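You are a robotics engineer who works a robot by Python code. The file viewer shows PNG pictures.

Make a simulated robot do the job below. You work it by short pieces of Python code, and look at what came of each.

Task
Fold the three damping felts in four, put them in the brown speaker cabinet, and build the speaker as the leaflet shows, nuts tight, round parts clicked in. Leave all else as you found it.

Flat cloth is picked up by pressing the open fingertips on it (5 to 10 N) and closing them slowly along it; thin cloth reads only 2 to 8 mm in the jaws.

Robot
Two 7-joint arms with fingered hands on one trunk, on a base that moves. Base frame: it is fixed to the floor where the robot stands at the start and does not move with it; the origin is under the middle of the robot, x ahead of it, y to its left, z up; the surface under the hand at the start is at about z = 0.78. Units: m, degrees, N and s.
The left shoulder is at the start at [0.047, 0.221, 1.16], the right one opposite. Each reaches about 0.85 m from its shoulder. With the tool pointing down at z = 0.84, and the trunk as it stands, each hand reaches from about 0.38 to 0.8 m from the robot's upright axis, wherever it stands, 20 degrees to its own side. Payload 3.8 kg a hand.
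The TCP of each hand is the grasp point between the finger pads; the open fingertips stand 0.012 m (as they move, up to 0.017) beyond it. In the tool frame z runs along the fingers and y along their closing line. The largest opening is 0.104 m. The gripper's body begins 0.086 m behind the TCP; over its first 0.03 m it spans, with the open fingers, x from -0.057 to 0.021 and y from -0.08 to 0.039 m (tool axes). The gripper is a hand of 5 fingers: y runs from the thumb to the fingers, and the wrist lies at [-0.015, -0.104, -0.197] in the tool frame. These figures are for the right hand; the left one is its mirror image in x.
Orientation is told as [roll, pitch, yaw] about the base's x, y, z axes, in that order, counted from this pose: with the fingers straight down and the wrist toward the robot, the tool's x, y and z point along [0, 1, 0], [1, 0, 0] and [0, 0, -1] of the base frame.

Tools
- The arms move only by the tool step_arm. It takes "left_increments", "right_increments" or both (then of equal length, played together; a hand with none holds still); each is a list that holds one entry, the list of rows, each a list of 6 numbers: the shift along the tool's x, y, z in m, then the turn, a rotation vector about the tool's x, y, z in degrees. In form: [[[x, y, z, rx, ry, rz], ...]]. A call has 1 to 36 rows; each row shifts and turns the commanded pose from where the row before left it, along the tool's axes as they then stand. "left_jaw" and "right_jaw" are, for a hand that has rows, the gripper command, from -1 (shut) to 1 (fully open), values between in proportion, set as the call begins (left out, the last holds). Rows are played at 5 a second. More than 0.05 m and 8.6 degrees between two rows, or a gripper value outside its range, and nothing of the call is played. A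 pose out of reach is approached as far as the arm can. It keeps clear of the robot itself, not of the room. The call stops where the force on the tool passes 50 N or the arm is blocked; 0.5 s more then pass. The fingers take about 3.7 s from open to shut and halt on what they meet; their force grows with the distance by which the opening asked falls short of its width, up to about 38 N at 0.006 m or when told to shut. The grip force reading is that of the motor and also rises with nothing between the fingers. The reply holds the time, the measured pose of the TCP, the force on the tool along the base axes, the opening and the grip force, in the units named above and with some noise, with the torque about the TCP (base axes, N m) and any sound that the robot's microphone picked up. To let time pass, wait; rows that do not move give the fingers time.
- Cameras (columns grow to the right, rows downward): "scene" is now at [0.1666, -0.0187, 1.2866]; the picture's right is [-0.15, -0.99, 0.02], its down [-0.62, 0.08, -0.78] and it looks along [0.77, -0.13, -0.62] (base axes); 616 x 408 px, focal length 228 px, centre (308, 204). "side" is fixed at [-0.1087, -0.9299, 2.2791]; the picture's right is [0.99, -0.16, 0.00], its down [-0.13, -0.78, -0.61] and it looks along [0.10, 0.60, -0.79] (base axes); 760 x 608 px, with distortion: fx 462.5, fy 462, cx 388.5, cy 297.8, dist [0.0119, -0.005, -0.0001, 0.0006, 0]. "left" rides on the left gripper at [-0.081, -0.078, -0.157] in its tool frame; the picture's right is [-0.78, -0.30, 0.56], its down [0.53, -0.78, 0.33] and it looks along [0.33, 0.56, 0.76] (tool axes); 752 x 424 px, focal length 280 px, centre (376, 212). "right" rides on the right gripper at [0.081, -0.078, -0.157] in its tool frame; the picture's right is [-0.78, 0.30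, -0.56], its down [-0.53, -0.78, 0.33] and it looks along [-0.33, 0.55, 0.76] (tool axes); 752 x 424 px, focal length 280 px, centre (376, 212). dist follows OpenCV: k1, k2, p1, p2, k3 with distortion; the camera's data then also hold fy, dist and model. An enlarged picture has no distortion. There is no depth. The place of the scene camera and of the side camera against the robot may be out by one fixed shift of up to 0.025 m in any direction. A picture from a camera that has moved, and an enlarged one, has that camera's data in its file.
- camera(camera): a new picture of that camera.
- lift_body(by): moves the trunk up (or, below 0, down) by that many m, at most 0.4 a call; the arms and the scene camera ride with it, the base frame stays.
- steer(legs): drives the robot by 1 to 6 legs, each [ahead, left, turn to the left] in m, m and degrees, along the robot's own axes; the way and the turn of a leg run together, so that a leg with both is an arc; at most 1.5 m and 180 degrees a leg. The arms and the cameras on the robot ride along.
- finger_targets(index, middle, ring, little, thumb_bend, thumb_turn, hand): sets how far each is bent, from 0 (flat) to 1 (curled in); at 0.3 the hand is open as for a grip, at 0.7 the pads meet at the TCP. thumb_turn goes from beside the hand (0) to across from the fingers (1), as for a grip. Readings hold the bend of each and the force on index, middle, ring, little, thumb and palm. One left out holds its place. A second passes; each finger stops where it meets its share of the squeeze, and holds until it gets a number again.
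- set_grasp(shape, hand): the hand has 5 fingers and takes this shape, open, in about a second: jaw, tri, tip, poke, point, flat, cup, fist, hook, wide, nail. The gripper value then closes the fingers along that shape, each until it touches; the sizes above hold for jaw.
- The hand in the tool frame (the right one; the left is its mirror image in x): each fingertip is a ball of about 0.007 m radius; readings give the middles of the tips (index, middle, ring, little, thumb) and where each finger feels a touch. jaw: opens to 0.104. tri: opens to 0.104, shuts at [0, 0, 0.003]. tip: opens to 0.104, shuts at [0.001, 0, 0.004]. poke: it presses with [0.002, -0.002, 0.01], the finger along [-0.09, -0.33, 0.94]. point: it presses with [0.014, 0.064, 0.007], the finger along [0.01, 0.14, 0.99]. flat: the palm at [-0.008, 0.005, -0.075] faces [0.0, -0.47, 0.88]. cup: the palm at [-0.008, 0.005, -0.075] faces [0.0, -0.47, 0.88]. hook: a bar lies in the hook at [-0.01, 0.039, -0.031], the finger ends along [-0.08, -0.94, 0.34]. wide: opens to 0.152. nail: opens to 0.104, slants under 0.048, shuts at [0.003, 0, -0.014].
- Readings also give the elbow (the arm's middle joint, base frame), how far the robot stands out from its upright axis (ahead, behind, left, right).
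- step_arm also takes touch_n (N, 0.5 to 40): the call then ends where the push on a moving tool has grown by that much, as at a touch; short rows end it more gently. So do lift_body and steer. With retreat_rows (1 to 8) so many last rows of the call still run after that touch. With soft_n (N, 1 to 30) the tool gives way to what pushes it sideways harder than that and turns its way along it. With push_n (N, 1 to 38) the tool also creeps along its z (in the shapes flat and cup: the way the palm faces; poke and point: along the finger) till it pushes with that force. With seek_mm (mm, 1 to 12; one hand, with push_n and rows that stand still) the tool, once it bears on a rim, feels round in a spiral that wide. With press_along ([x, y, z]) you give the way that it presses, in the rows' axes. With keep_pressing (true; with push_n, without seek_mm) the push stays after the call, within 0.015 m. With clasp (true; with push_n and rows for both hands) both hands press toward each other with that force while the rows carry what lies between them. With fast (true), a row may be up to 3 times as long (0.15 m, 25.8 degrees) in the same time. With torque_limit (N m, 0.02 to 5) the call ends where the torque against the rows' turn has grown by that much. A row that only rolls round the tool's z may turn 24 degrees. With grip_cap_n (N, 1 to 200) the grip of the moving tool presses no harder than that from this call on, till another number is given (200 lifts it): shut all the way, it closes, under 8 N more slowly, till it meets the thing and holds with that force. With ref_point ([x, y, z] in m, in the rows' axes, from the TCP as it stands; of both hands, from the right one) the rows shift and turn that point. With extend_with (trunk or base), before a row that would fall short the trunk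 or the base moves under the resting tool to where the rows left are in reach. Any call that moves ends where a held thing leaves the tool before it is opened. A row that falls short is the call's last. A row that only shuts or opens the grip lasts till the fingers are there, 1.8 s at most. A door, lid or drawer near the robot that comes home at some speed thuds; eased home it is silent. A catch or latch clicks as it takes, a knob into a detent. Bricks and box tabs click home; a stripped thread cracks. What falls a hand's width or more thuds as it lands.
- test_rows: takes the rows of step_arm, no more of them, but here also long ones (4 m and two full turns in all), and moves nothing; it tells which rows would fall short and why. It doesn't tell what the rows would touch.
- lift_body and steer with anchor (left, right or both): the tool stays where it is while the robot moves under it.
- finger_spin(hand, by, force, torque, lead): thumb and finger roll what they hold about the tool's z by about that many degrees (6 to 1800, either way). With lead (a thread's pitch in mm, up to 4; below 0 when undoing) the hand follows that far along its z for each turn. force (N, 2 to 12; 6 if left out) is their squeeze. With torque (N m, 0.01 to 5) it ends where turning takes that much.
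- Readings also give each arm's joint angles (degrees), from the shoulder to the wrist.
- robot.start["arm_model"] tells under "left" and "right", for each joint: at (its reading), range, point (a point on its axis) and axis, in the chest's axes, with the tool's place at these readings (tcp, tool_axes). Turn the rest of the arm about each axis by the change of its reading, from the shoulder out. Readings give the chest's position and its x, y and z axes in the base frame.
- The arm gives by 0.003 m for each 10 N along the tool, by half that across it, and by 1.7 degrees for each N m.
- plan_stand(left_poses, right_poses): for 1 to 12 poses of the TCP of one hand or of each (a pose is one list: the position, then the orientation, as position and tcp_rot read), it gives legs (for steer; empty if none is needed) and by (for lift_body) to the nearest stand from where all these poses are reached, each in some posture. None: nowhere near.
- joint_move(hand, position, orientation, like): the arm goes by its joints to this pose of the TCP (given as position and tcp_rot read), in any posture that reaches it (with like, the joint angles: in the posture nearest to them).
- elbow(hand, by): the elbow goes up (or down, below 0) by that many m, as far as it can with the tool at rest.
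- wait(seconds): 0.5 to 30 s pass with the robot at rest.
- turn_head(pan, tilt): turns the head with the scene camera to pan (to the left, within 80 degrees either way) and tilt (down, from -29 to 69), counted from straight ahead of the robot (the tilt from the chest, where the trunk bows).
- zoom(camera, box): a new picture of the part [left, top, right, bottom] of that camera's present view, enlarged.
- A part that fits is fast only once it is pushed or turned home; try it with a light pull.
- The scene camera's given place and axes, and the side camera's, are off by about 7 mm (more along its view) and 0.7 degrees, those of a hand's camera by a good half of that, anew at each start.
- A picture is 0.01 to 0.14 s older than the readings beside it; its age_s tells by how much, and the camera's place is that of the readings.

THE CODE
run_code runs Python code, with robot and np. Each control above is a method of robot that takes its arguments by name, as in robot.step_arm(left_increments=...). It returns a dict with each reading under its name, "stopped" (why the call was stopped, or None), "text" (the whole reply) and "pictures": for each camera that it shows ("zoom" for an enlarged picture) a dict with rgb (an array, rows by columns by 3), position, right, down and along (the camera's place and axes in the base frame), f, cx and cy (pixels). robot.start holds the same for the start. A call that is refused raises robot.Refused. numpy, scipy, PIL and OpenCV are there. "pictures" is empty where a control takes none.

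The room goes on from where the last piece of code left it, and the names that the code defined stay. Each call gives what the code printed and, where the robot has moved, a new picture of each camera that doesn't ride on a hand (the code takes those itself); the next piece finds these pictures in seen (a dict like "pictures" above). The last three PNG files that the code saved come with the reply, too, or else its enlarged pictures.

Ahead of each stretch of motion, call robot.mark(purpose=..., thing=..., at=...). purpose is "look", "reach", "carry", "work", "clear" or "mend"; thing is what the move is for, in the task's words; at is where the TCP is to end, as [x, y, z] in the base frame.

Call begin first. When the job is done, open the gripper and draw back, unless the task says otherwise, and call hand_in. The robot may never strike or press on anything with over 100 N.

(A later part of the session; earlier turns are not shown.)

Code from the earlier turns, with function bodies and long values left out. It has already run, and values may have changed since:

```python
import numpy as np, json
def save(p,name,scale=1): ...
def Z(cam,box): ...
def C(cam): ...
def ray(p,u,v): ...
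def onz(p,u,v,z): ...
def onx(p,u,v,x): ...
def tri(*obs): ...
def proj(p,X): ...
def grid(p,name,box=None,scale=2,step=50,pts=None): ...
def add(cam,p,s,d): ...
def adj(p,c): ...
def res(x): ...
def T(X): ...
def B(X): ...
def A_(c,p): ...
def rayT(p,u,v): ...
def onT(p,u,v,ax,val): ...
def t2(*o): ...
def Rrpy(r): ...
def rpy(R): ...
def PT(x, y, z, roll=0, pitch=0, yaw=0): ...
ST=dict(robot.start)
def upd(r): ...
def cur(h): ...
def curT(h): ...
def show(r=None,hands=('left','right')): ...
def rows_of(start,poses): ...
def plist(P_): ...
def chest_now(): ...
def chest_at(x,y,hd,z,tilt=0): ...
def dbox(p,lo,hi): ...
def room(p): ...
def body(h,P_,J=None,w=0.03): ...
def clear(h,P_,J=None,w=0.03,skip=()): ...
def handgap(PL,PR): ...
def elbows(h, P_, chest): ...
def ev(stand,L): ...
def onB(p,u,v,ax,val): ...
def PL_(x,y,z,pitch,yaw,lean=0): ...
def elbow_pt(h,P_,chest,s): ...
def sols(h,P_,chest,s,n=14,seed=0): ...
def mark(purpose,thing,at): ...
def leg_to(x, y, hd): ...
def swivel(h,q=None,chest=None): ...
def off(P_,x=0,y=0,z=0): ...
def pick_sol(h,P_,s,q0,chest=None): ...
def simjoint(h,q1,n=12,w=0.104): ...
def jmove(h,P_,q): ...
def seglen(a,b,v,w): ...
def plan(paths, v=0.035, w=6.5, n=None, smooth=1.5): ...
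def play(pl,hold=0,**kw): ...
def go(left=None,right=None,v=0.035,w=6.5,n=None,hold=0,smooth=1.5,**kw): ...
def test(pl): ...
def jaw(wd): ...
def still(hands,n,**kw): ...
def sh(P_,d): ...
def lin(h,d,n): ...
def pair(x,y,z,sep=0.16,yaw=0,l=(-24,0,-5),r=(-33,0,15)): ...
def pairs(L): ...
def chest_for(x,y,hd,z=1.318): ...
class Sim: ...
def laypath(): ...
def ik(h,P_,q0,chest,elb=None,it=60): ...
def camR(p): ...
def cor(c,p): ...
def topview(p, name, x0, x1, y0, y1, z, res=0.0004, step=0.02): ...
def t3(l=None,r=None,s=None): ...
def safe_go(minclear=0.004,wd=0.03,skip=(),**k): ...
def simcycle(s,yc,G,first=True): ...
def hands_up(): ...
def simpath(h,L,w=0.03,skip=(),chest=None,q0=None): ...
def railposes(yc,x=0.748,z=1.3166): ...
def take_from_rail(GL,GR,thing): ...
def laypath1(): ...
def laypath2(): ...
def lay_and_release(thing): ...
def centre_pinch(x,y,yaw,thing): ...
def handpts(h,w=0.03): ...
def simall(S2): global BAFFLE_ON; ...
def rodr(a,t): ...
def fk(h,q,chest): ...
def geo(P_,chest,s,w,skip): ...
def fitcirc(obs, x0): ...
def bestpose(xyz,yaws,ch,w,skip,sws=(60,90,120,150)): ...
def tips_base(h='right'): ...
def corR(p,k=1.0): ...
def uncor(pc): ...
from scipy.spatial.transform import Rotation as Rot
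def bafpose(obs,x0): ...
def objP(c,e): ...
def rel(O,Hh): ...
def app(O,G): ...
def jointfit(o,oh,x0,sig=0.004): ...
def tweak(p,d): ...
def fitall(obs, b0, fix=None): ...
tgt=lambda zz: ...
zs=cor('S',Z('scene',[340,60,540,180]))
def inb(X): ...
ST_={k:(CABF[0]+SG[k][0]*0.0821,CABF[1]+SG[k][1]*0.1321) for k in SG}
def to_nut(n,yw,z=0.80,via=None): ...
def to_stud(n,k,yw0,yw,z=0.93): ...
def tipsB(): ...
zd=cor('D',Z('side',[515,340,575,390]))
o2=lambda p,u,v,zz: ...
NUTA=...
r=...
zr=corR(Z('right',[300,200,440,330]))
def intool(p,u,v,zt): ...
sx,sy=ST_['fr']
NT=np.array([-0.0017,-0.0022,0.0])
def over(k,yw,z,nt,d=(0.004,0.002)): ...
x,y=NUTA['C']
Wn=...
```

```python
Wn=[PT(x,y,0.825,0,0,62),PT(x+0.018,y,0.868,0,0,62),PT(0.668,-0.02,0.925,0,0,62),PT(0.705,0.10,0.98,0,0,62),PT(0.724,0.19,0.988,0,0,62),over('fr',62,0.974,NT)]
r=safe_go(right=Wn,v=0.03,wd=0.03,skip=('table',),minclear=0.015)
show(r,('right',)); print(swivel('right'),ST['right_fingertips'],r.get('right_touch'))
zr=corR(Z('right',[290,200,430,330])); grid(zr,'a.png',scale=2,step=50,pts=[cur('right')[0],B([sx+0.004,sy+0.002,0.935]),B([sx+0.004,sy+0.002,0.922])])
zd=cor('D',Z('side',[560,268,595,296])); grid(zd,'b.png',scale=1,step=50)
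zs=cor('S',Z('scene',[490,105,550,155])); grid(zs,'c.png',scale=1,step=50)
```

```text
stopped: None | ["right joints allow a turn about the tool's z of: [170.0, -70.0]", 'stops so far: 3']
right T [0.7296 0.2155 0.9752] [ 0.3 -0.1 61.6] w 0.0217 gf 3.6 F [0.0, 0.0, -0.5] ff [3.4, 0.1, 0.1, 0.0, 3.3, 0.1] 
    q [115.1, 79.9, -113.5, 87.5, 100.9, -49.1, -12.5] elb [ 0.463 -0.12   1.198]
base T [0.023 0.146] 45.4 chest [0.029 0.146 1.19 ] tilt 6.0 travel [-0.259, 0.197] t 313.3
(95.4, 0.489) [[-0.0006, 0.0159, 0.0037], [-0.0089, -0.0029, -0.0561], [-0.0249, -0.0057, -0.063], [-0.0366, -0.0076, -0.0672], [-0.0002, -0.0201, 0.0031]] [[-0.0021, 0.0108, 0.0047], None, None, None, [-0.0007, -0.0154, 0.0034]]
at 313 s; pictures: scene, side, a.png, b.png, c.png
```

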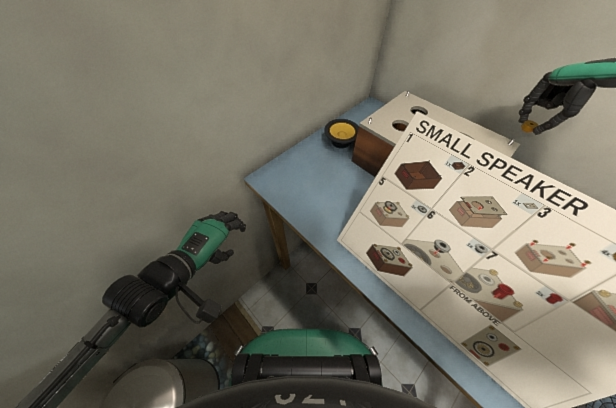

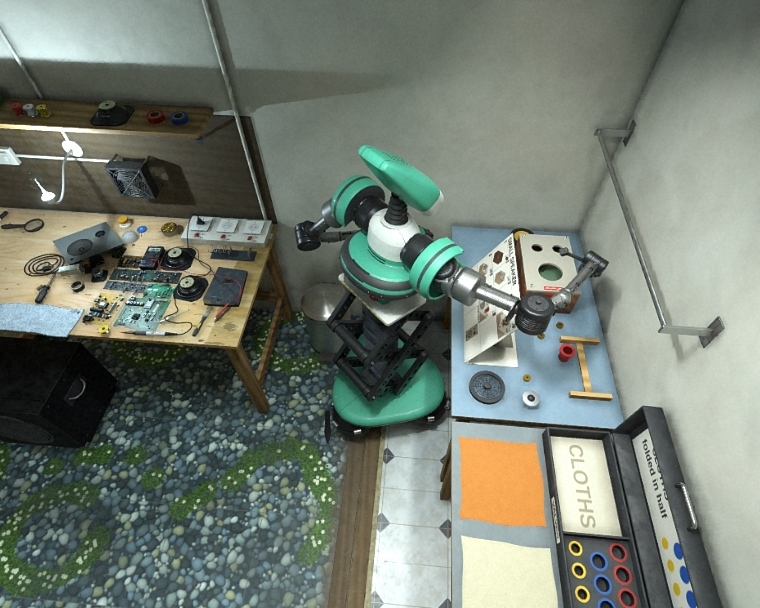

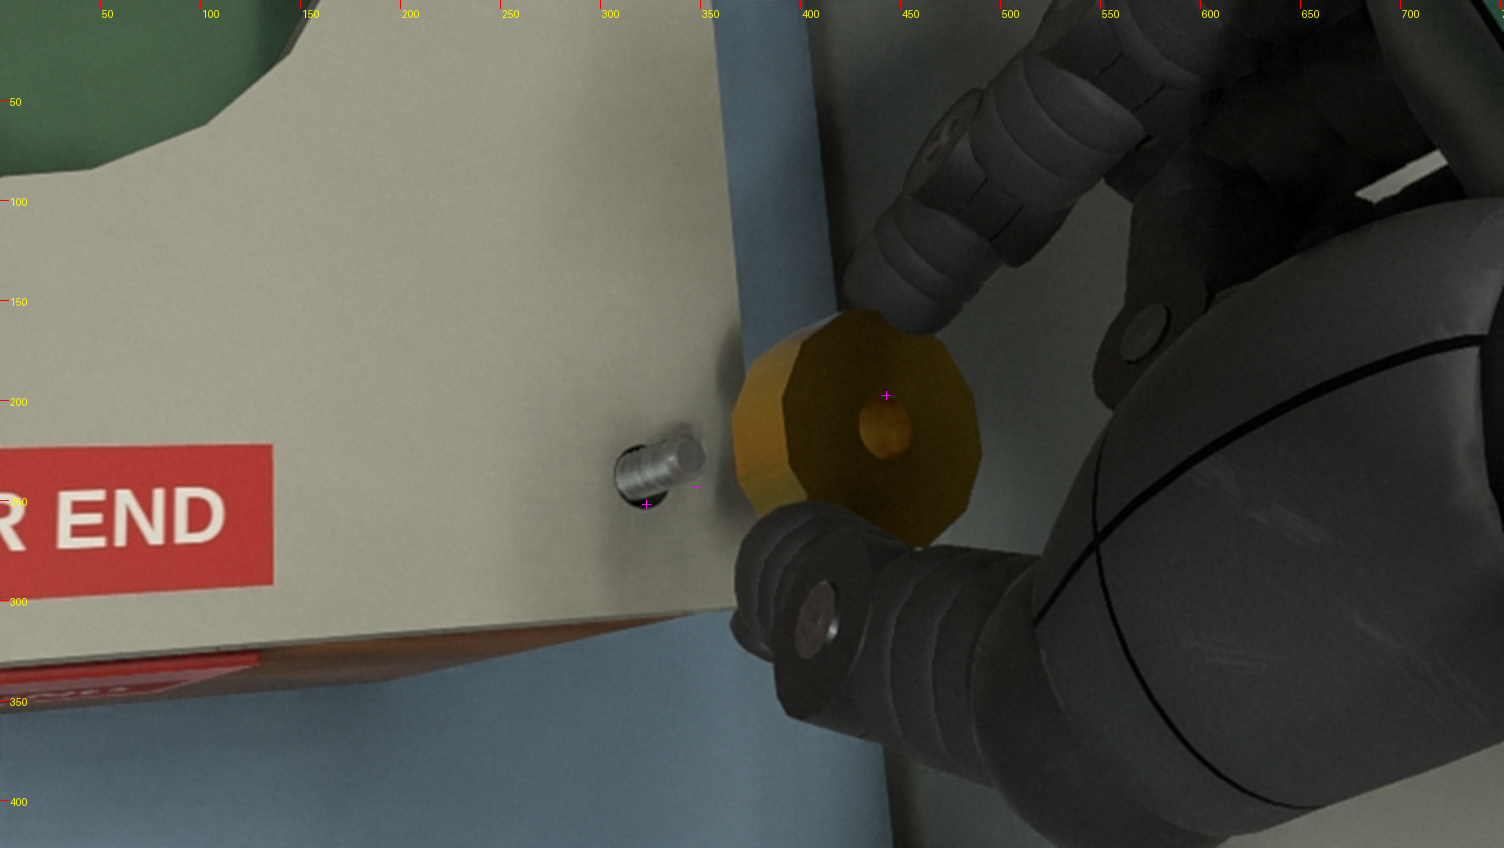

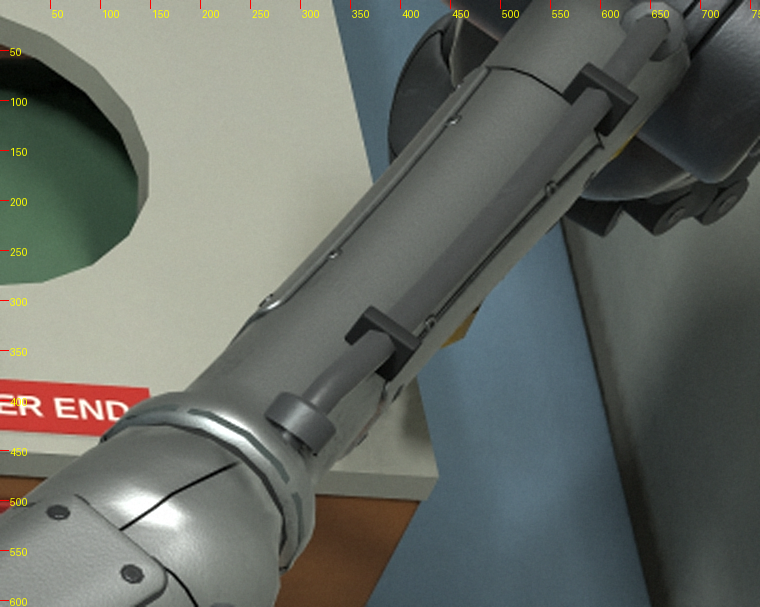

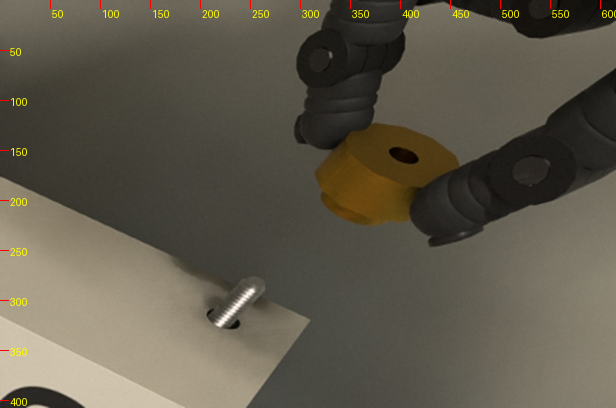

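```python
def tri2(*o):
    X,e=t2(*o); return X,e
nut,e1=t2((zr,885,427),(zs,403*2,155*2)); tip,e2=t2((zr,686,456),(zs,253*2,282*2)); bas,e3=t2((zr,636,475),(zs,222*2,320*2))
print(nut,e1,tip,e2,bas,e3); print('nut-tip',nut-tip, 'tcp',curT('right'))
print('collar bottom centre guess',[np.round(proj(zs,B(nut-[0,0,h])),0) for h in (0.010,0.013,0.016,0.018)])
```

```text
[0.7286 0.2103 0.9744] [0.0021 0.0021] [0.7296 0.215  0.9304] [0.0022 0.0022] [0.7289 0.2145 0.9182] [0.0026 0.0026]
nut-tip [-0.001  -0.0047  0.044 ] tcp [ 0.7296  0.2155  0.9752  0.3    -0.1    61.6373]
collar bottom centre guess [array([366., 182.]), array([356., 191.]), array([347., 201.]), array([341., 207.])]
at 313 s; pictures: none, as the robot has not moved
```

```python
c=curT('right'); tx,ty=c[0]+0.001,c[1]+0.0044
r=go(right=[PT(tx,ty,0.964,0,0,61.6),PT(tx,ty,0.951,0,0,61.6)],v=0.006); show(r,('right',))
zr=corR(Z('right',[320,215,410,305])); grid(zr,'a.png',scale=2,step=50)
zs=cor('S',Z('scene',[500,120,540,150])); grid(zs,'c.png',scale=2,step=50)
zd=cor('D',Z('side',[562,274,590,296])); grid(zd,'b.png',scale=1,step=50)
```

```text
stopped: None | ["right joints allow a turn about the tool's z of: [170.0, -70.0]", 'stops so far: 3']
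right T [0.7307 0.2193 0.9499] [-0.1  0.1 61.6] w 0.0217 gf 4.1 F [-0.2, 0.2, -0.4] ff [3.5, 0.0, 0.1, 0.1, 3.3, 0.0] 
    q [111.9, 78.8, -114.1, 86.9, 100.6, -45.4, -12.6] elb [ 0.466 -0.114  1.195]
base T [0.023 0.146] 45.4 chest [0.029 0.146 1.19 ] tilt 6.0 travel [-0.259, 0.197] t 315.0
at 315 s; pictures: scene, side, a.png, c.png, b.png
```

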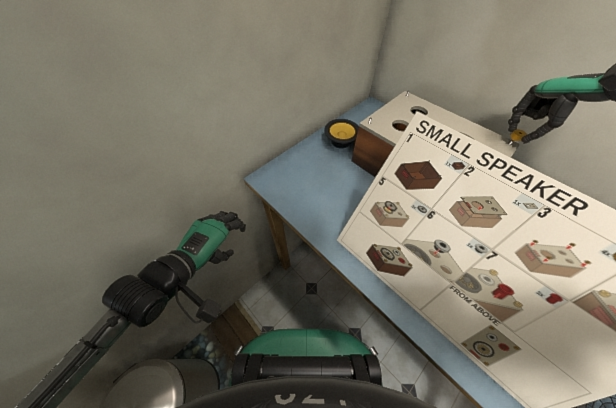

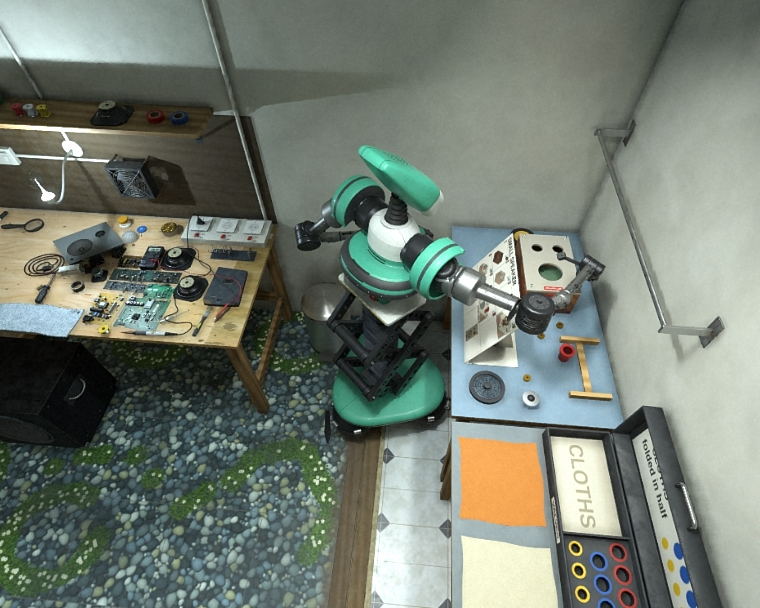

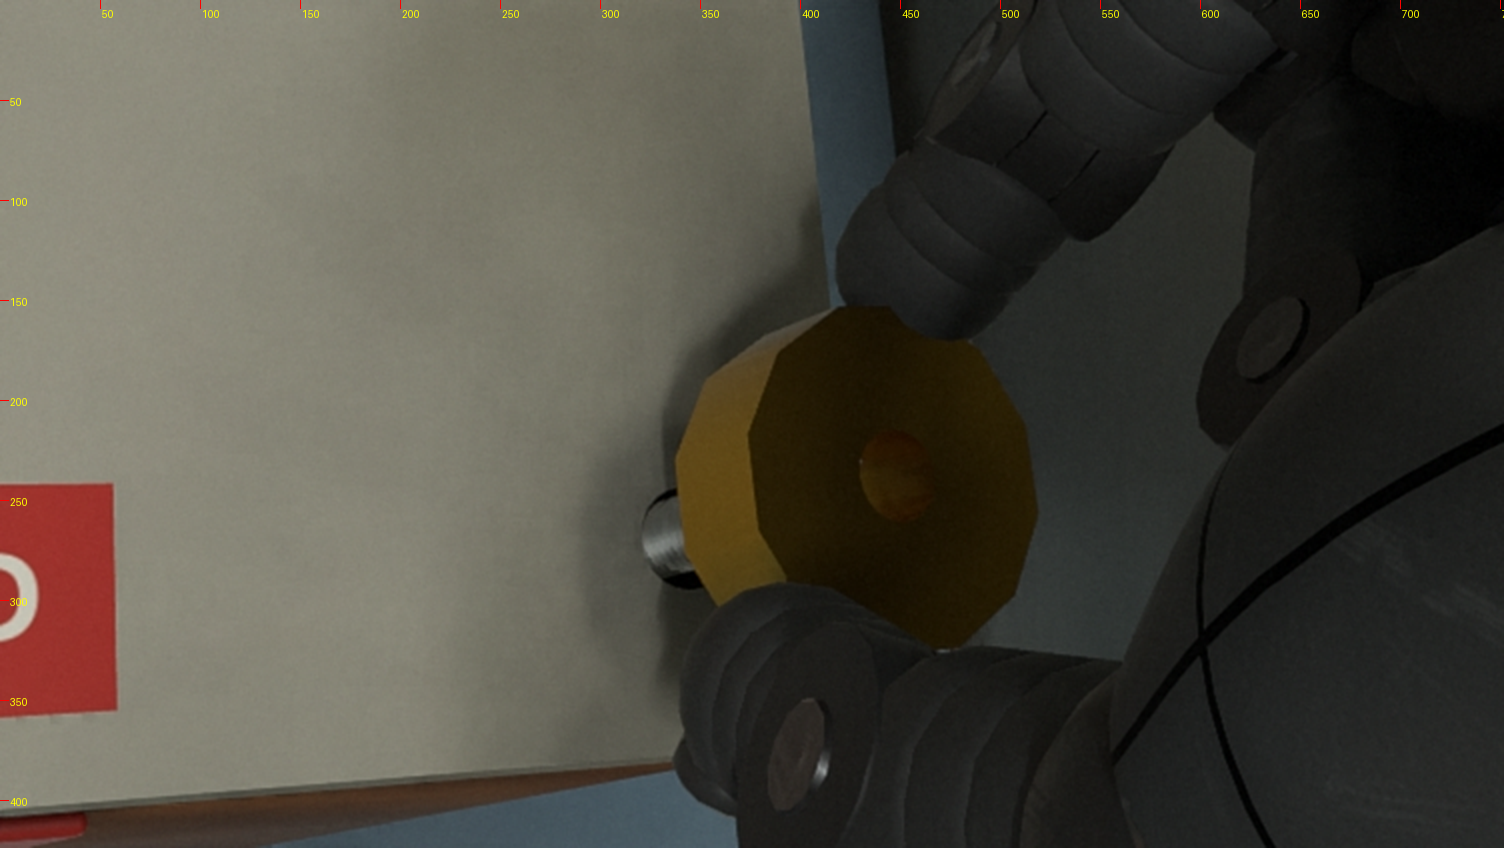

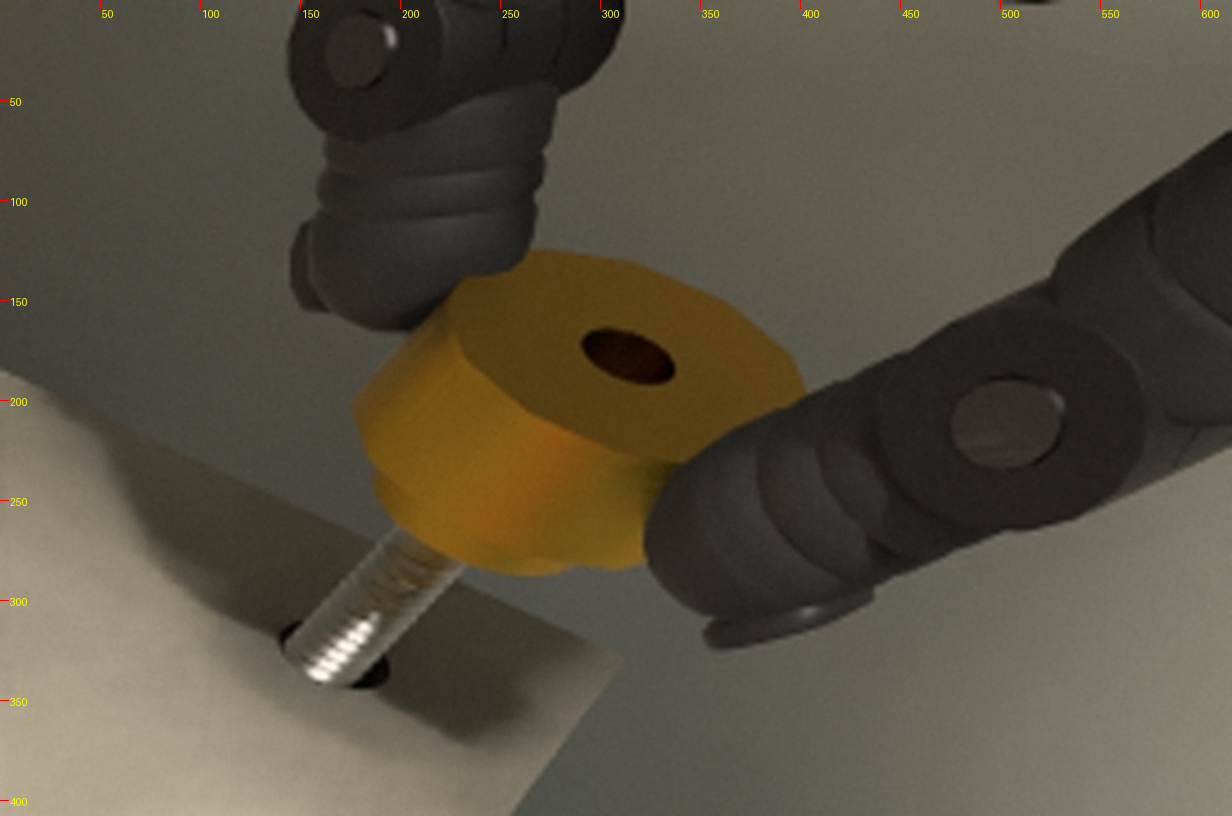

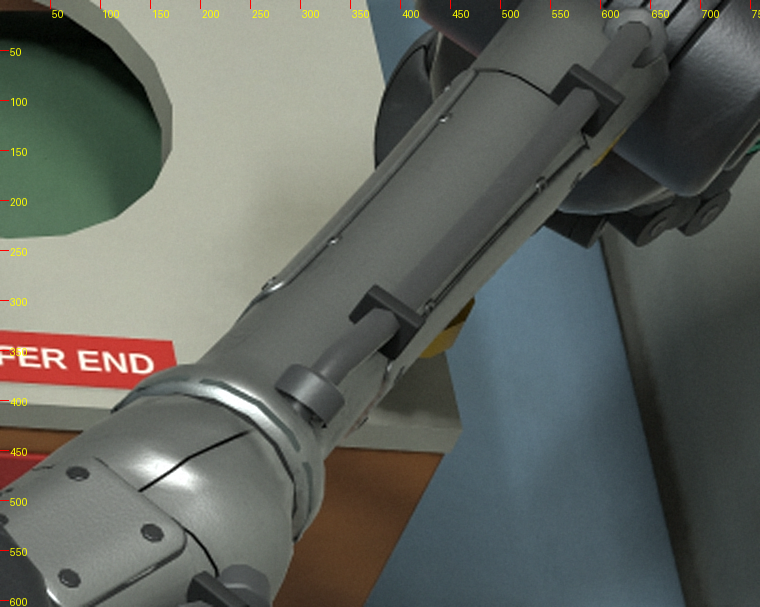

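```python
nut,e1=t2((zr,897,475),(zs,628,356)); bas,e3=t2((zr,678,536),(zs,327,655))
print(nut,bas,nut-bas,e1,e3)
a_,b_=proj(zs,B(bas)),proj(zs,B(bas+[0,0,0.001])); print('px per mm along stud (2x)',2*np.linalg.norm(a_-b_))
d=bas-nut
if np.hypot(d[0],d[1])<0.0015:
    c=curT('right')
    r=go(right=[PT(c[0]+d[0],c[1]+d[1],c[2]-0.002,0,0,c[5]),PT(c[0]+d[0],c[1]+d[1],c[2]-0.011,0,0,c[5])],v=0.0015,touch_n=1.5); show(r,('right',))
    zr=corR(Z('right',[320,215,410,305])); grid(zr,'a.png',scale=1,step=50)
    zs=cor('S',Z('scene',[500,120,540,150])); grid(zs,'c.png',scale=2,step=50)
```

```text
[0.7293 0.2137 0.9495] [0.7297 0.2145 0.9181] [-0.0004 -0.0008  0.0314] [0.0023 0.0023] [0.0023 0.0023]
px per mm along stud (2x) 12.876346861966937
stopped: None | ["right joints allow a turn about the tool's z of: [170.0, -70.0]", 'stops so far: 3']
right T [0.7316 0.2206 0.9395] [-0.1  0.1 61.6] w 0.0217 gf 4.1 F [-0.3, -0.1, -0.4] ff [3.3, 0.0, 0.0, 0.0, 3.4, 0.0] 
    q [110.5, 78.3, -114.4, 86.3, 101.0, -43.8, -13.0] elb [ 0.467 -0.111  1.193]
base T [0.023 0.146] 45.4 chest [0.029 0.146 1.19 ] tilt 6.0 travel [-0.259, 0.197] t 317.0
at 317 s; pictures: scene, side, a.png, c.png
```

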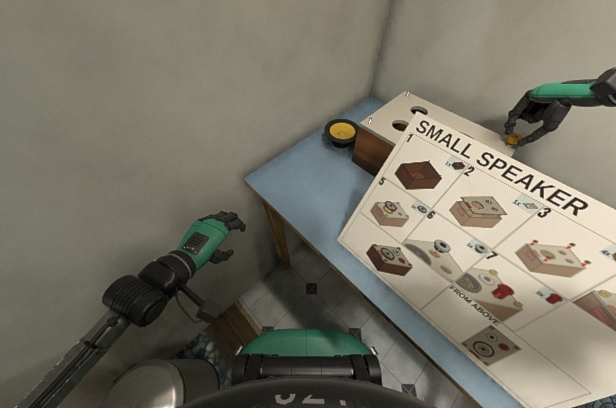

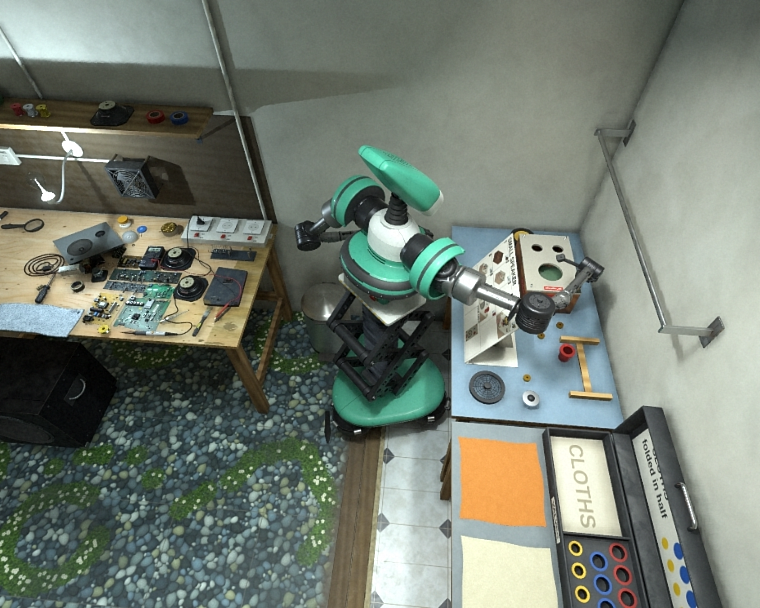

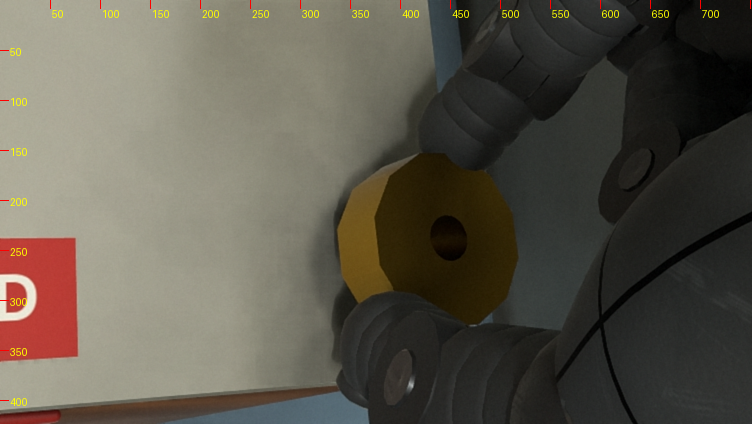

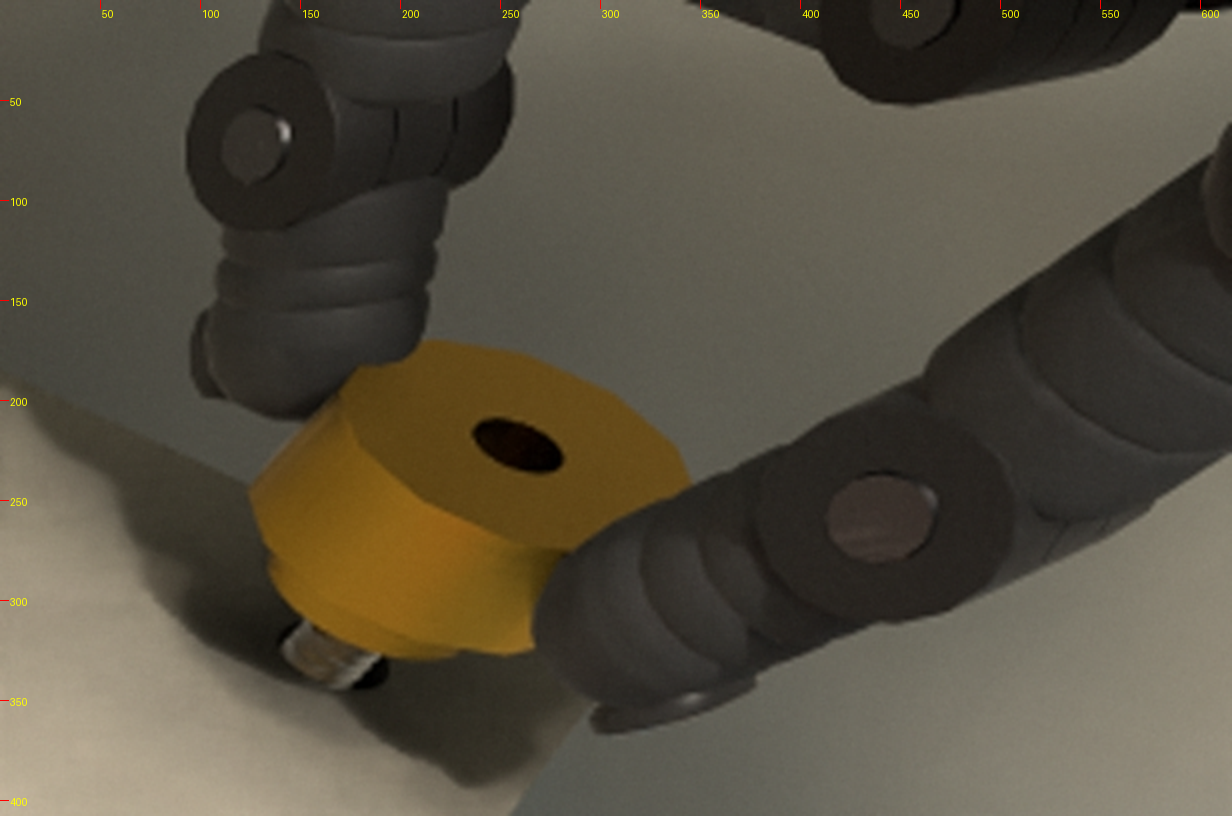

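```python
c=curT('right')
r=go(right=[PT(c[0],c[1],c[2]-0.008,0,0,c[5])],v=0.001,touch_n=1.5); show(r,('right',)); print(ST['right_fingertips'],r.get('right_touch'))
zr=corR(Z('right',[320,215,410,305])); grid(zr,'a.png',scale=1,step=50)
zs=cor('S',Z('scene',[500,120,540,150])); grid(zs,'c.png',scale=2,step=50)
```

```text
stopped: stopped in row 5 (right hand): the force on the tool changed by as much as was asked; the commanded pose now lies on the row's line, as far along as the tool got | ["right joints allow a turn about the tool's z of: [170.0, -70.0]", 'stops so far: 3', "stopped in row 5 (right hand): the force on the tool changed by as much as was asked; the commanded pose now lies on the row's line, as far along as the tool got"]
right T [0.7313 0.2204 0.9367] [-0.1  0.1 61.6] w 0.022 gf 4.1 F [-1.6, 0.6, 0.0] ff [3.5, 0.0, 0.0, 0.0, 3.9, 0.1] 
    q [110.1, 78.2, -114.3, 86.1, 101.1, -43.5, -13.2] elb [ 0.467 -0.111  1.193]
base T [0.023 0.146] 45.4 chest [0.029 0.146 1.19 ] tilt 6.0 travel [-0.259, 0.197] t 318.5
[[-0.0006, 0.0159, 0.0037], [-0.0089, -0.0029, -0.0561], [-0.0249, -0.0057, -0.063], [-0.0366, -0.0076, -0.0672], [-0.0002, -0.0201, 0.0031]] [[-0.0012, 0.0112, 0.0044], None, None, None, [-0.0023, -0.0154, 0.0031]]
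at 319 s; pictures: scene, side, a.png, c.png
```

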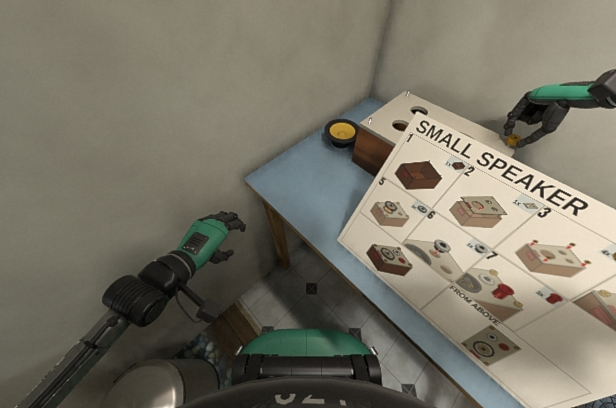

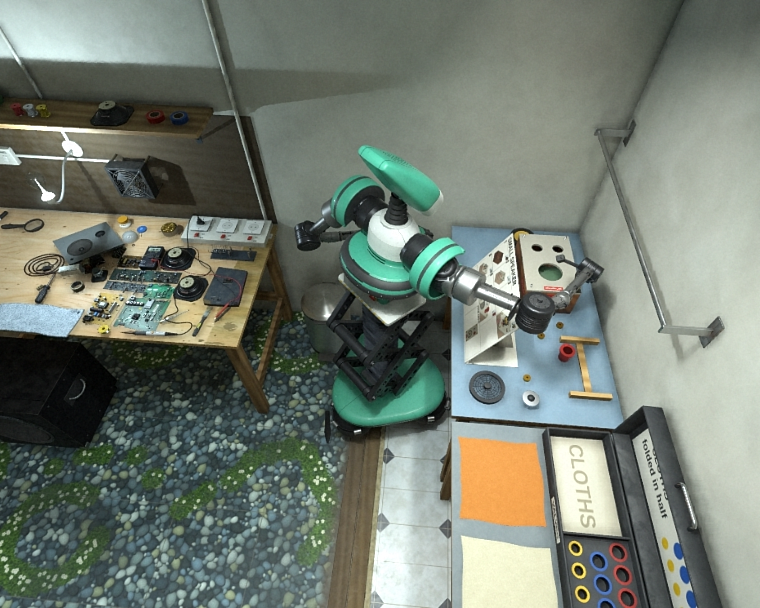

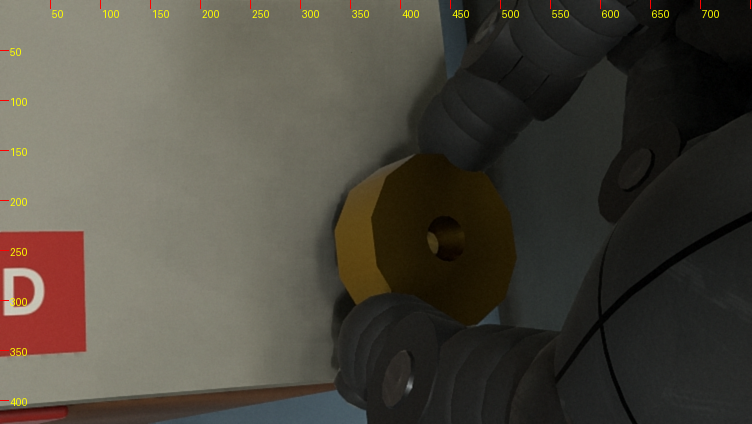

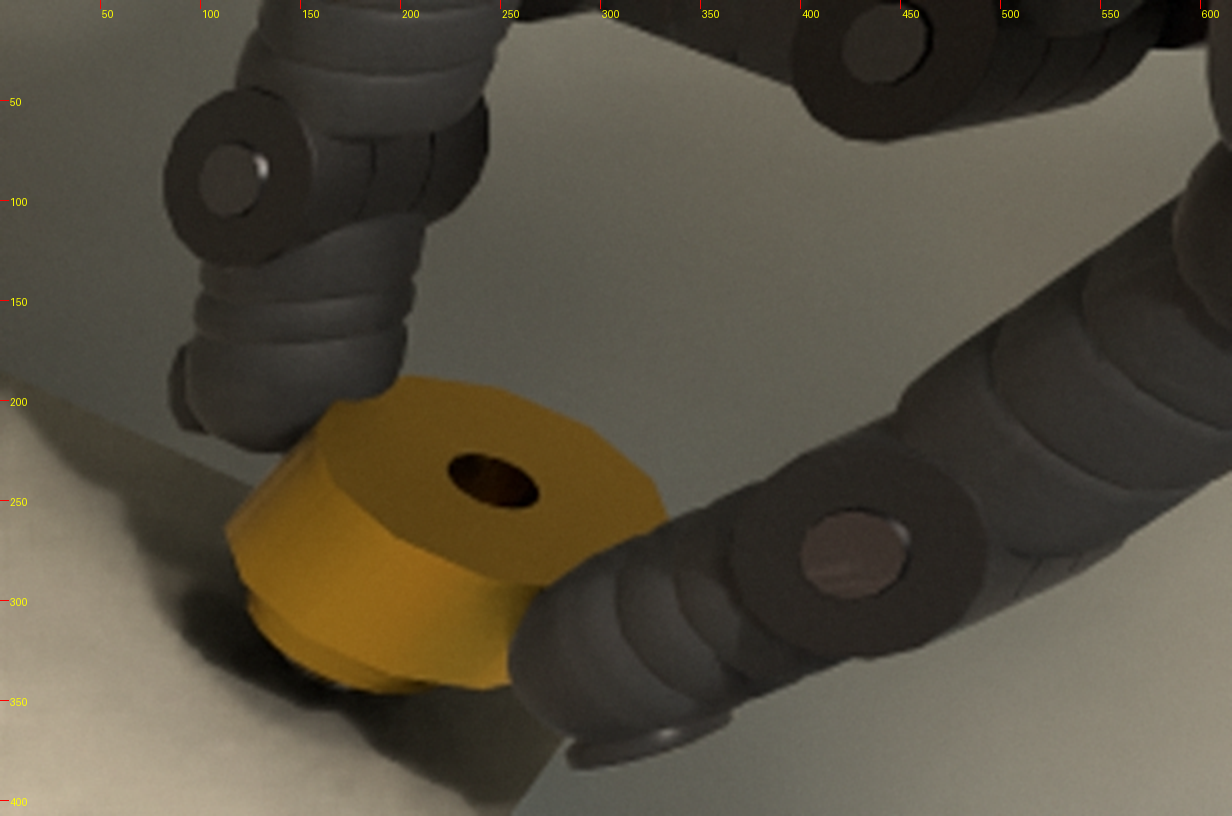

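```python
mark('work','nut',cur('right')[0]+[0,0,-0.003])
r=upd(robot.finger_spin(hand='right',by=1440,force=7,torque=0.1,lead=1.0)); show(r,('right',))
def extra(r): print([l for l in r['text'].split('\n') if not l.startswith(('left_','right_','t:','trunk travel','robot x','stands out','chest','head pan'))])
extra(r); print(ST['right_fingertips'],ST['right_wrist_torque'])
zr=corR(Z('right',[320,215,410,305])); grid(zr,'a.png',scale=1,step=50)
zs=cor('S',Z('scene',[500,120,540,150])); grid(zs,'c.png',scale=2,step=50)
```

```text
stopped: the twist at the wrist rose to the torque asked for | ['stops so far: 3', 'fingers rolled: 1087.0', 'strokes: 26', 'stopped: the twist at the wrist rose to the torque asked for']
right T [0.7297 0.2194 0.935 ] [-0.3  0.  38.1] w 0.03 gf 0.1 F [0.0, 0.0, 0.1] ff [0.0, 0.1, 0.1, 0.0, 0.4, 0.0] 
    q [89.0, 80.4, -90.2, 95.4, 69.9, -49.8, 29.8] elb [ 0.462 -0.12   1.174]
base T [0.023 0.146] 45.4 chest [0.029 0.146 1.19 ] tilt 6.0 travel [-0.259, 0.197] t 395.9
['stops so far: 3', 'fingers rolled: 1087.0', 'strokes: 26', 'stopped: the twist at the wrist rose to the torque asked for']
[[0.0004, 0.0229, 0.0039], [-0.0072, -0.0035, -0.0507], [-0.0249, -0.0065, -0.0569], [-0.0368, -0.0081, -0.0633], [0.0001, -0.0245, 0.0025]] [-0.02, 0.04, 0.02]
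at 396 s; pictures: scene, side, a.png, c.png
```

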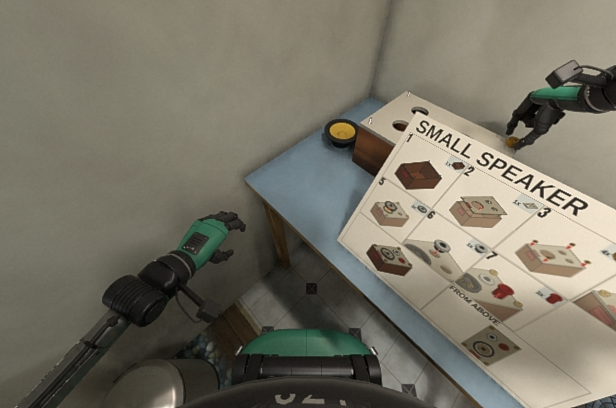

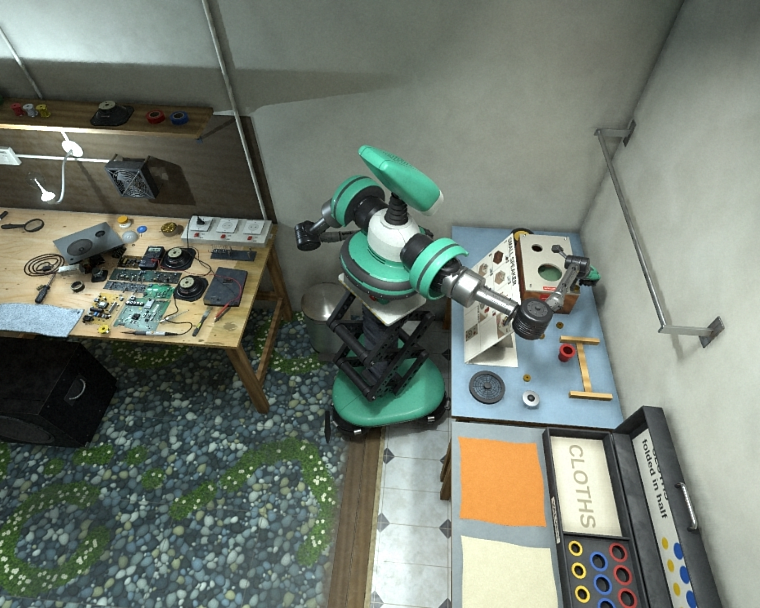

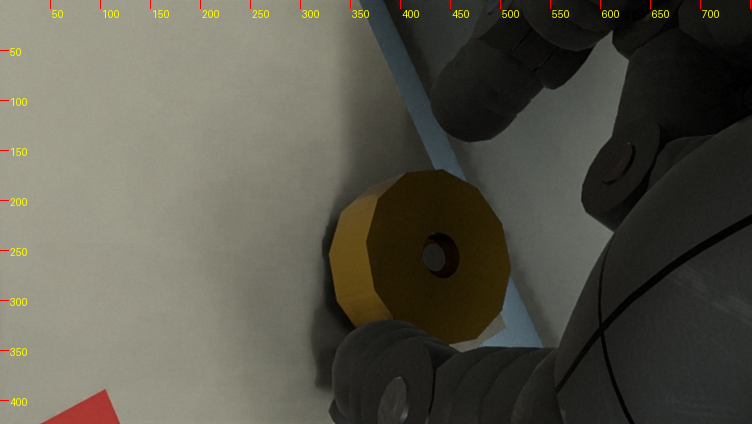

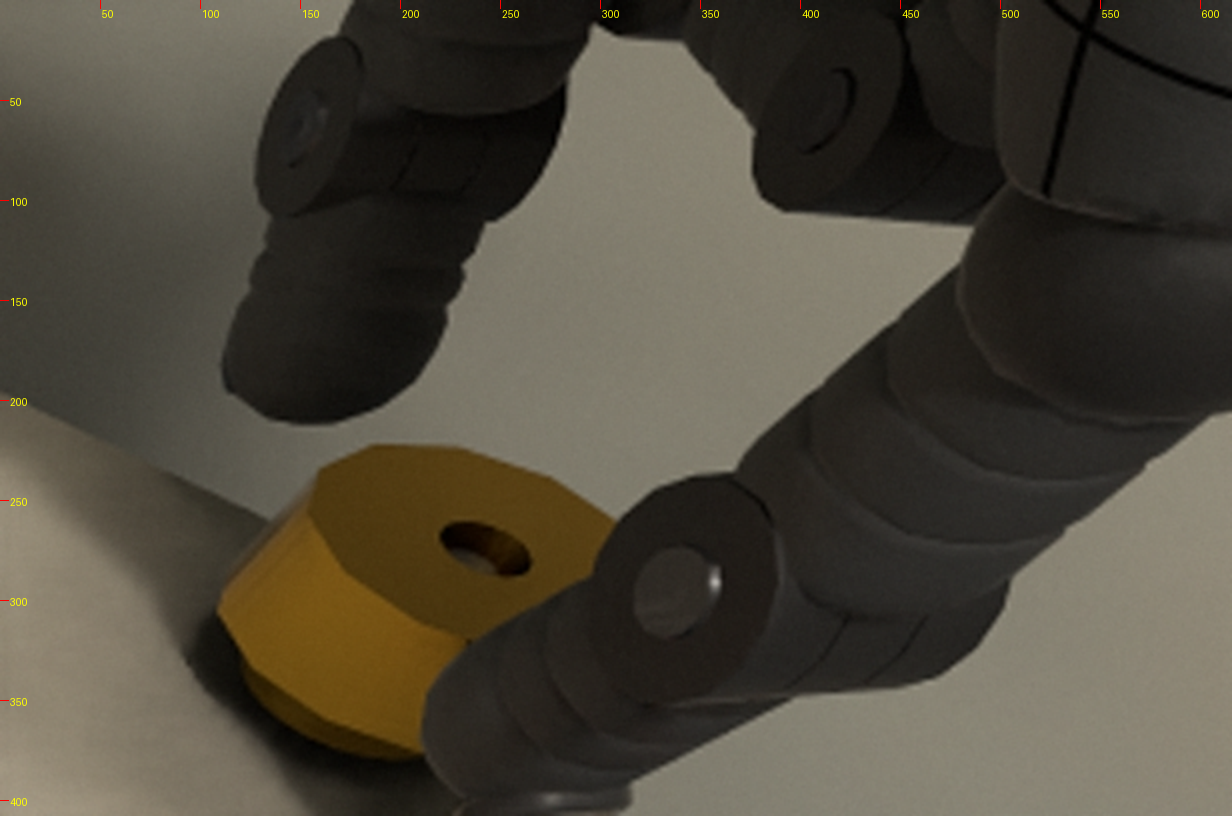

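```python
nut,e1=t2((zr,441*2,256*2),(zs,485,548)); print(nut,e1,intool(zr,441*2,256*2,0.003))
Pc=cur('right'); ax=intool(zr,441*2,256*2,0.003)
Pg=off(Pc,ax[0],ax[1]+0.001,0.0035)
def rollP(P_,a): return (P_[0],P_[1]@Rot.from_euler('z',a,degrees=True).as_matrix())
with Sim() as s:
    s.go('g',{'right':[Pg]},w=0.03,skip=('cab',))
    for a in (15,30,45): s.go(str(a),{'right':[rollP(Pg,a)]},w=0.03,skip=('cab',))
r=go(right=[Pg],n=2); 
r=still(['right'],1,right_jaw=-1,grip_cap_n=30); show(r,('right',)); print(ST['right_fingertips'],r.get('right_touch'),ST['right_wrist_torque'])
```

```text
[0.7292 0.2115 0.9301] [0.0022 0.0022] [-0.0029 -0.0051  0.003 ]
   g r (0.069, 'wallB', 10) row 0 / 2 err 0.0001 [ 89  82 -90  97  70 -49  30] (93.6, 0.456, -0.127)
   15 r (0.069, 'leaf', 21) row 3 / 4 err 0.0 [ 89  80 -90 100  58 -57  52] (93.2, 0.446, -0.122)
   30 r (0.057, 'leaf', 20) row 3 / 4 err 0.0002 [ 83  77 -84 100  51 -68  69] (91.1, 0.444, -0.107)
   45 r (0.04, 'leaf', 20) row 3 / 4 err 0.0002 [ 78  72 -77  98  47 -80  82] (88.0, 0.451, -0.087)
stopped: None | ["right joints allow a turn about the tool's z of: [150.0, -100.0]", 'stops so far: 3']
right T [0.7282 0.2147 0.9313] [-0.3 -0.1 38.2] w 0.016 gf 29.6 F [-1.4, 0.3, 0.3] ff [27.7, 0.1, 0.1, 0.0, 29.1, 0.0] 
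    q [88.6, 81.3, -90.3, 96.0, 69.8, -49.0, 29.6] elb [ 0.46  -0.124  1.174]
base T [0.023 0.146] 45.4 chest [0.029 0.146 1.19 ] tilt 6.0 travel [-0.259, 0.197] t 398.5
[[0.0003, 0.0157, 0.0044], [-0.0088, -0.0026, -0.058], [-0.0245, -0.0062, -0.0635], [-0.0359, -0.005, -0.0704], [-0.0004, -0.0154, 0.003]] [[-0.0002, 0.0124, 0.0045], None, None, None, [0.0005, -0.012, 0.0026]] [-0.03, 0.03, 0.07]
at 399 s; pictures: scene, side
```

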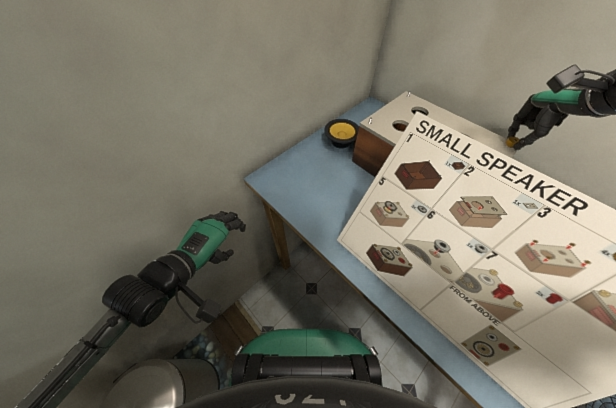

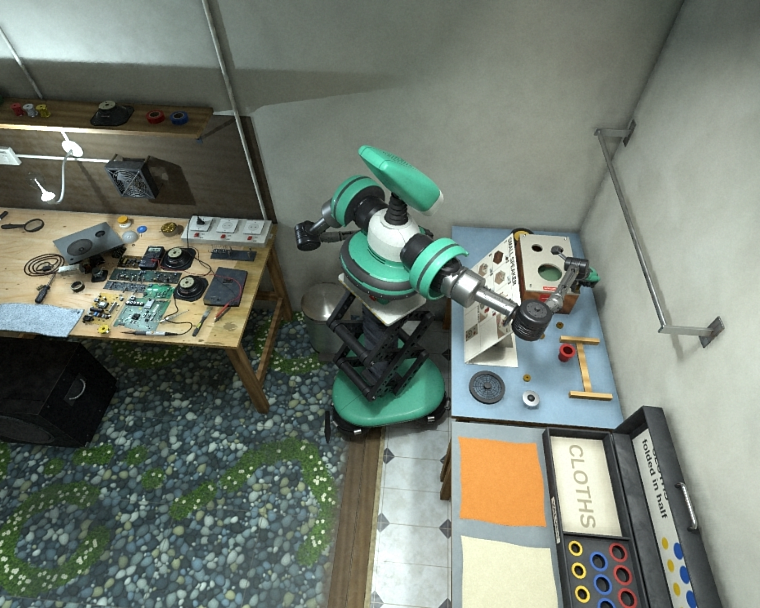

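```python
zs0=cor('S',Z('scene',[500,125,535,155])); save(zs0,'a.png',1)
r=upd(robot.step_arm(right_increments=[[[0,0,0,0,0,2.5]]*14],torque_limit=0.25)); show(r,('right',)); extra(r); print(ST['right_fingertips'],r.get('right_touch'),ST['right_wrist_torque'])
zs1=cor('S',Z('scene',[500,125,535,155])); save(zs1,'b.png',1)
zr=corR(Z('right',[320,215,410,305])); grid(zr,'c.png',scale=1,step=50)
```

```text
stopped: stopped in row 8 (right hand): the torque grew by the amount asked; the commanded pose is now the measured one | ["right joints allow a turn about the tool's z of: [130.0, -110.0]", 'stops so far: 3', 'stopped in row 8 (right hand): the torque grew by the amount asked; the commanded pose is now the measured one']
right T [0.7284 0.2152 0.9308] [-0.1 -0.3 21.3] w 0.0156 gf 29.8 F [-1.1, 0.4, 0.1] ff [31.6, 0.0, 0.1, 0.1, 32.4, 0.0] 
    q [87.7, 79.2, -89.4, 99.0, 56.9, -58.0, 54.5] elb [ 0.466 -0.114  1.172]
base T [0.023 0.146] 45.3 chest [0.029 0.146 1.19 ] tilt 6.0 travel [-0.259, 0.197] t 401.2
["right joints allow a turn about the tool's z of: [130.0, -110.0]", 'stops so far: 3', 'stopped in row 8 (right hand): the torque grew by the amount asked; the commanded pose is now the measured one']
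[[0.0003, 0.0157, 0.0044], [-0.0084, -0.0014, -0.0588], [-0.0249, -0.0036, -0.0668], [-0.0374, -0.0064, -0.0699], [-0.0031, -0.0174, 0.0028]] [[-0.0011, 0.012, 0.0036], None, None, None, [-0.0018, -0.0135, 0.003]] [-0.02, 0.06, 0.33]
at 401 s; pictures: scene, side, a.png, b.png, c.png
```

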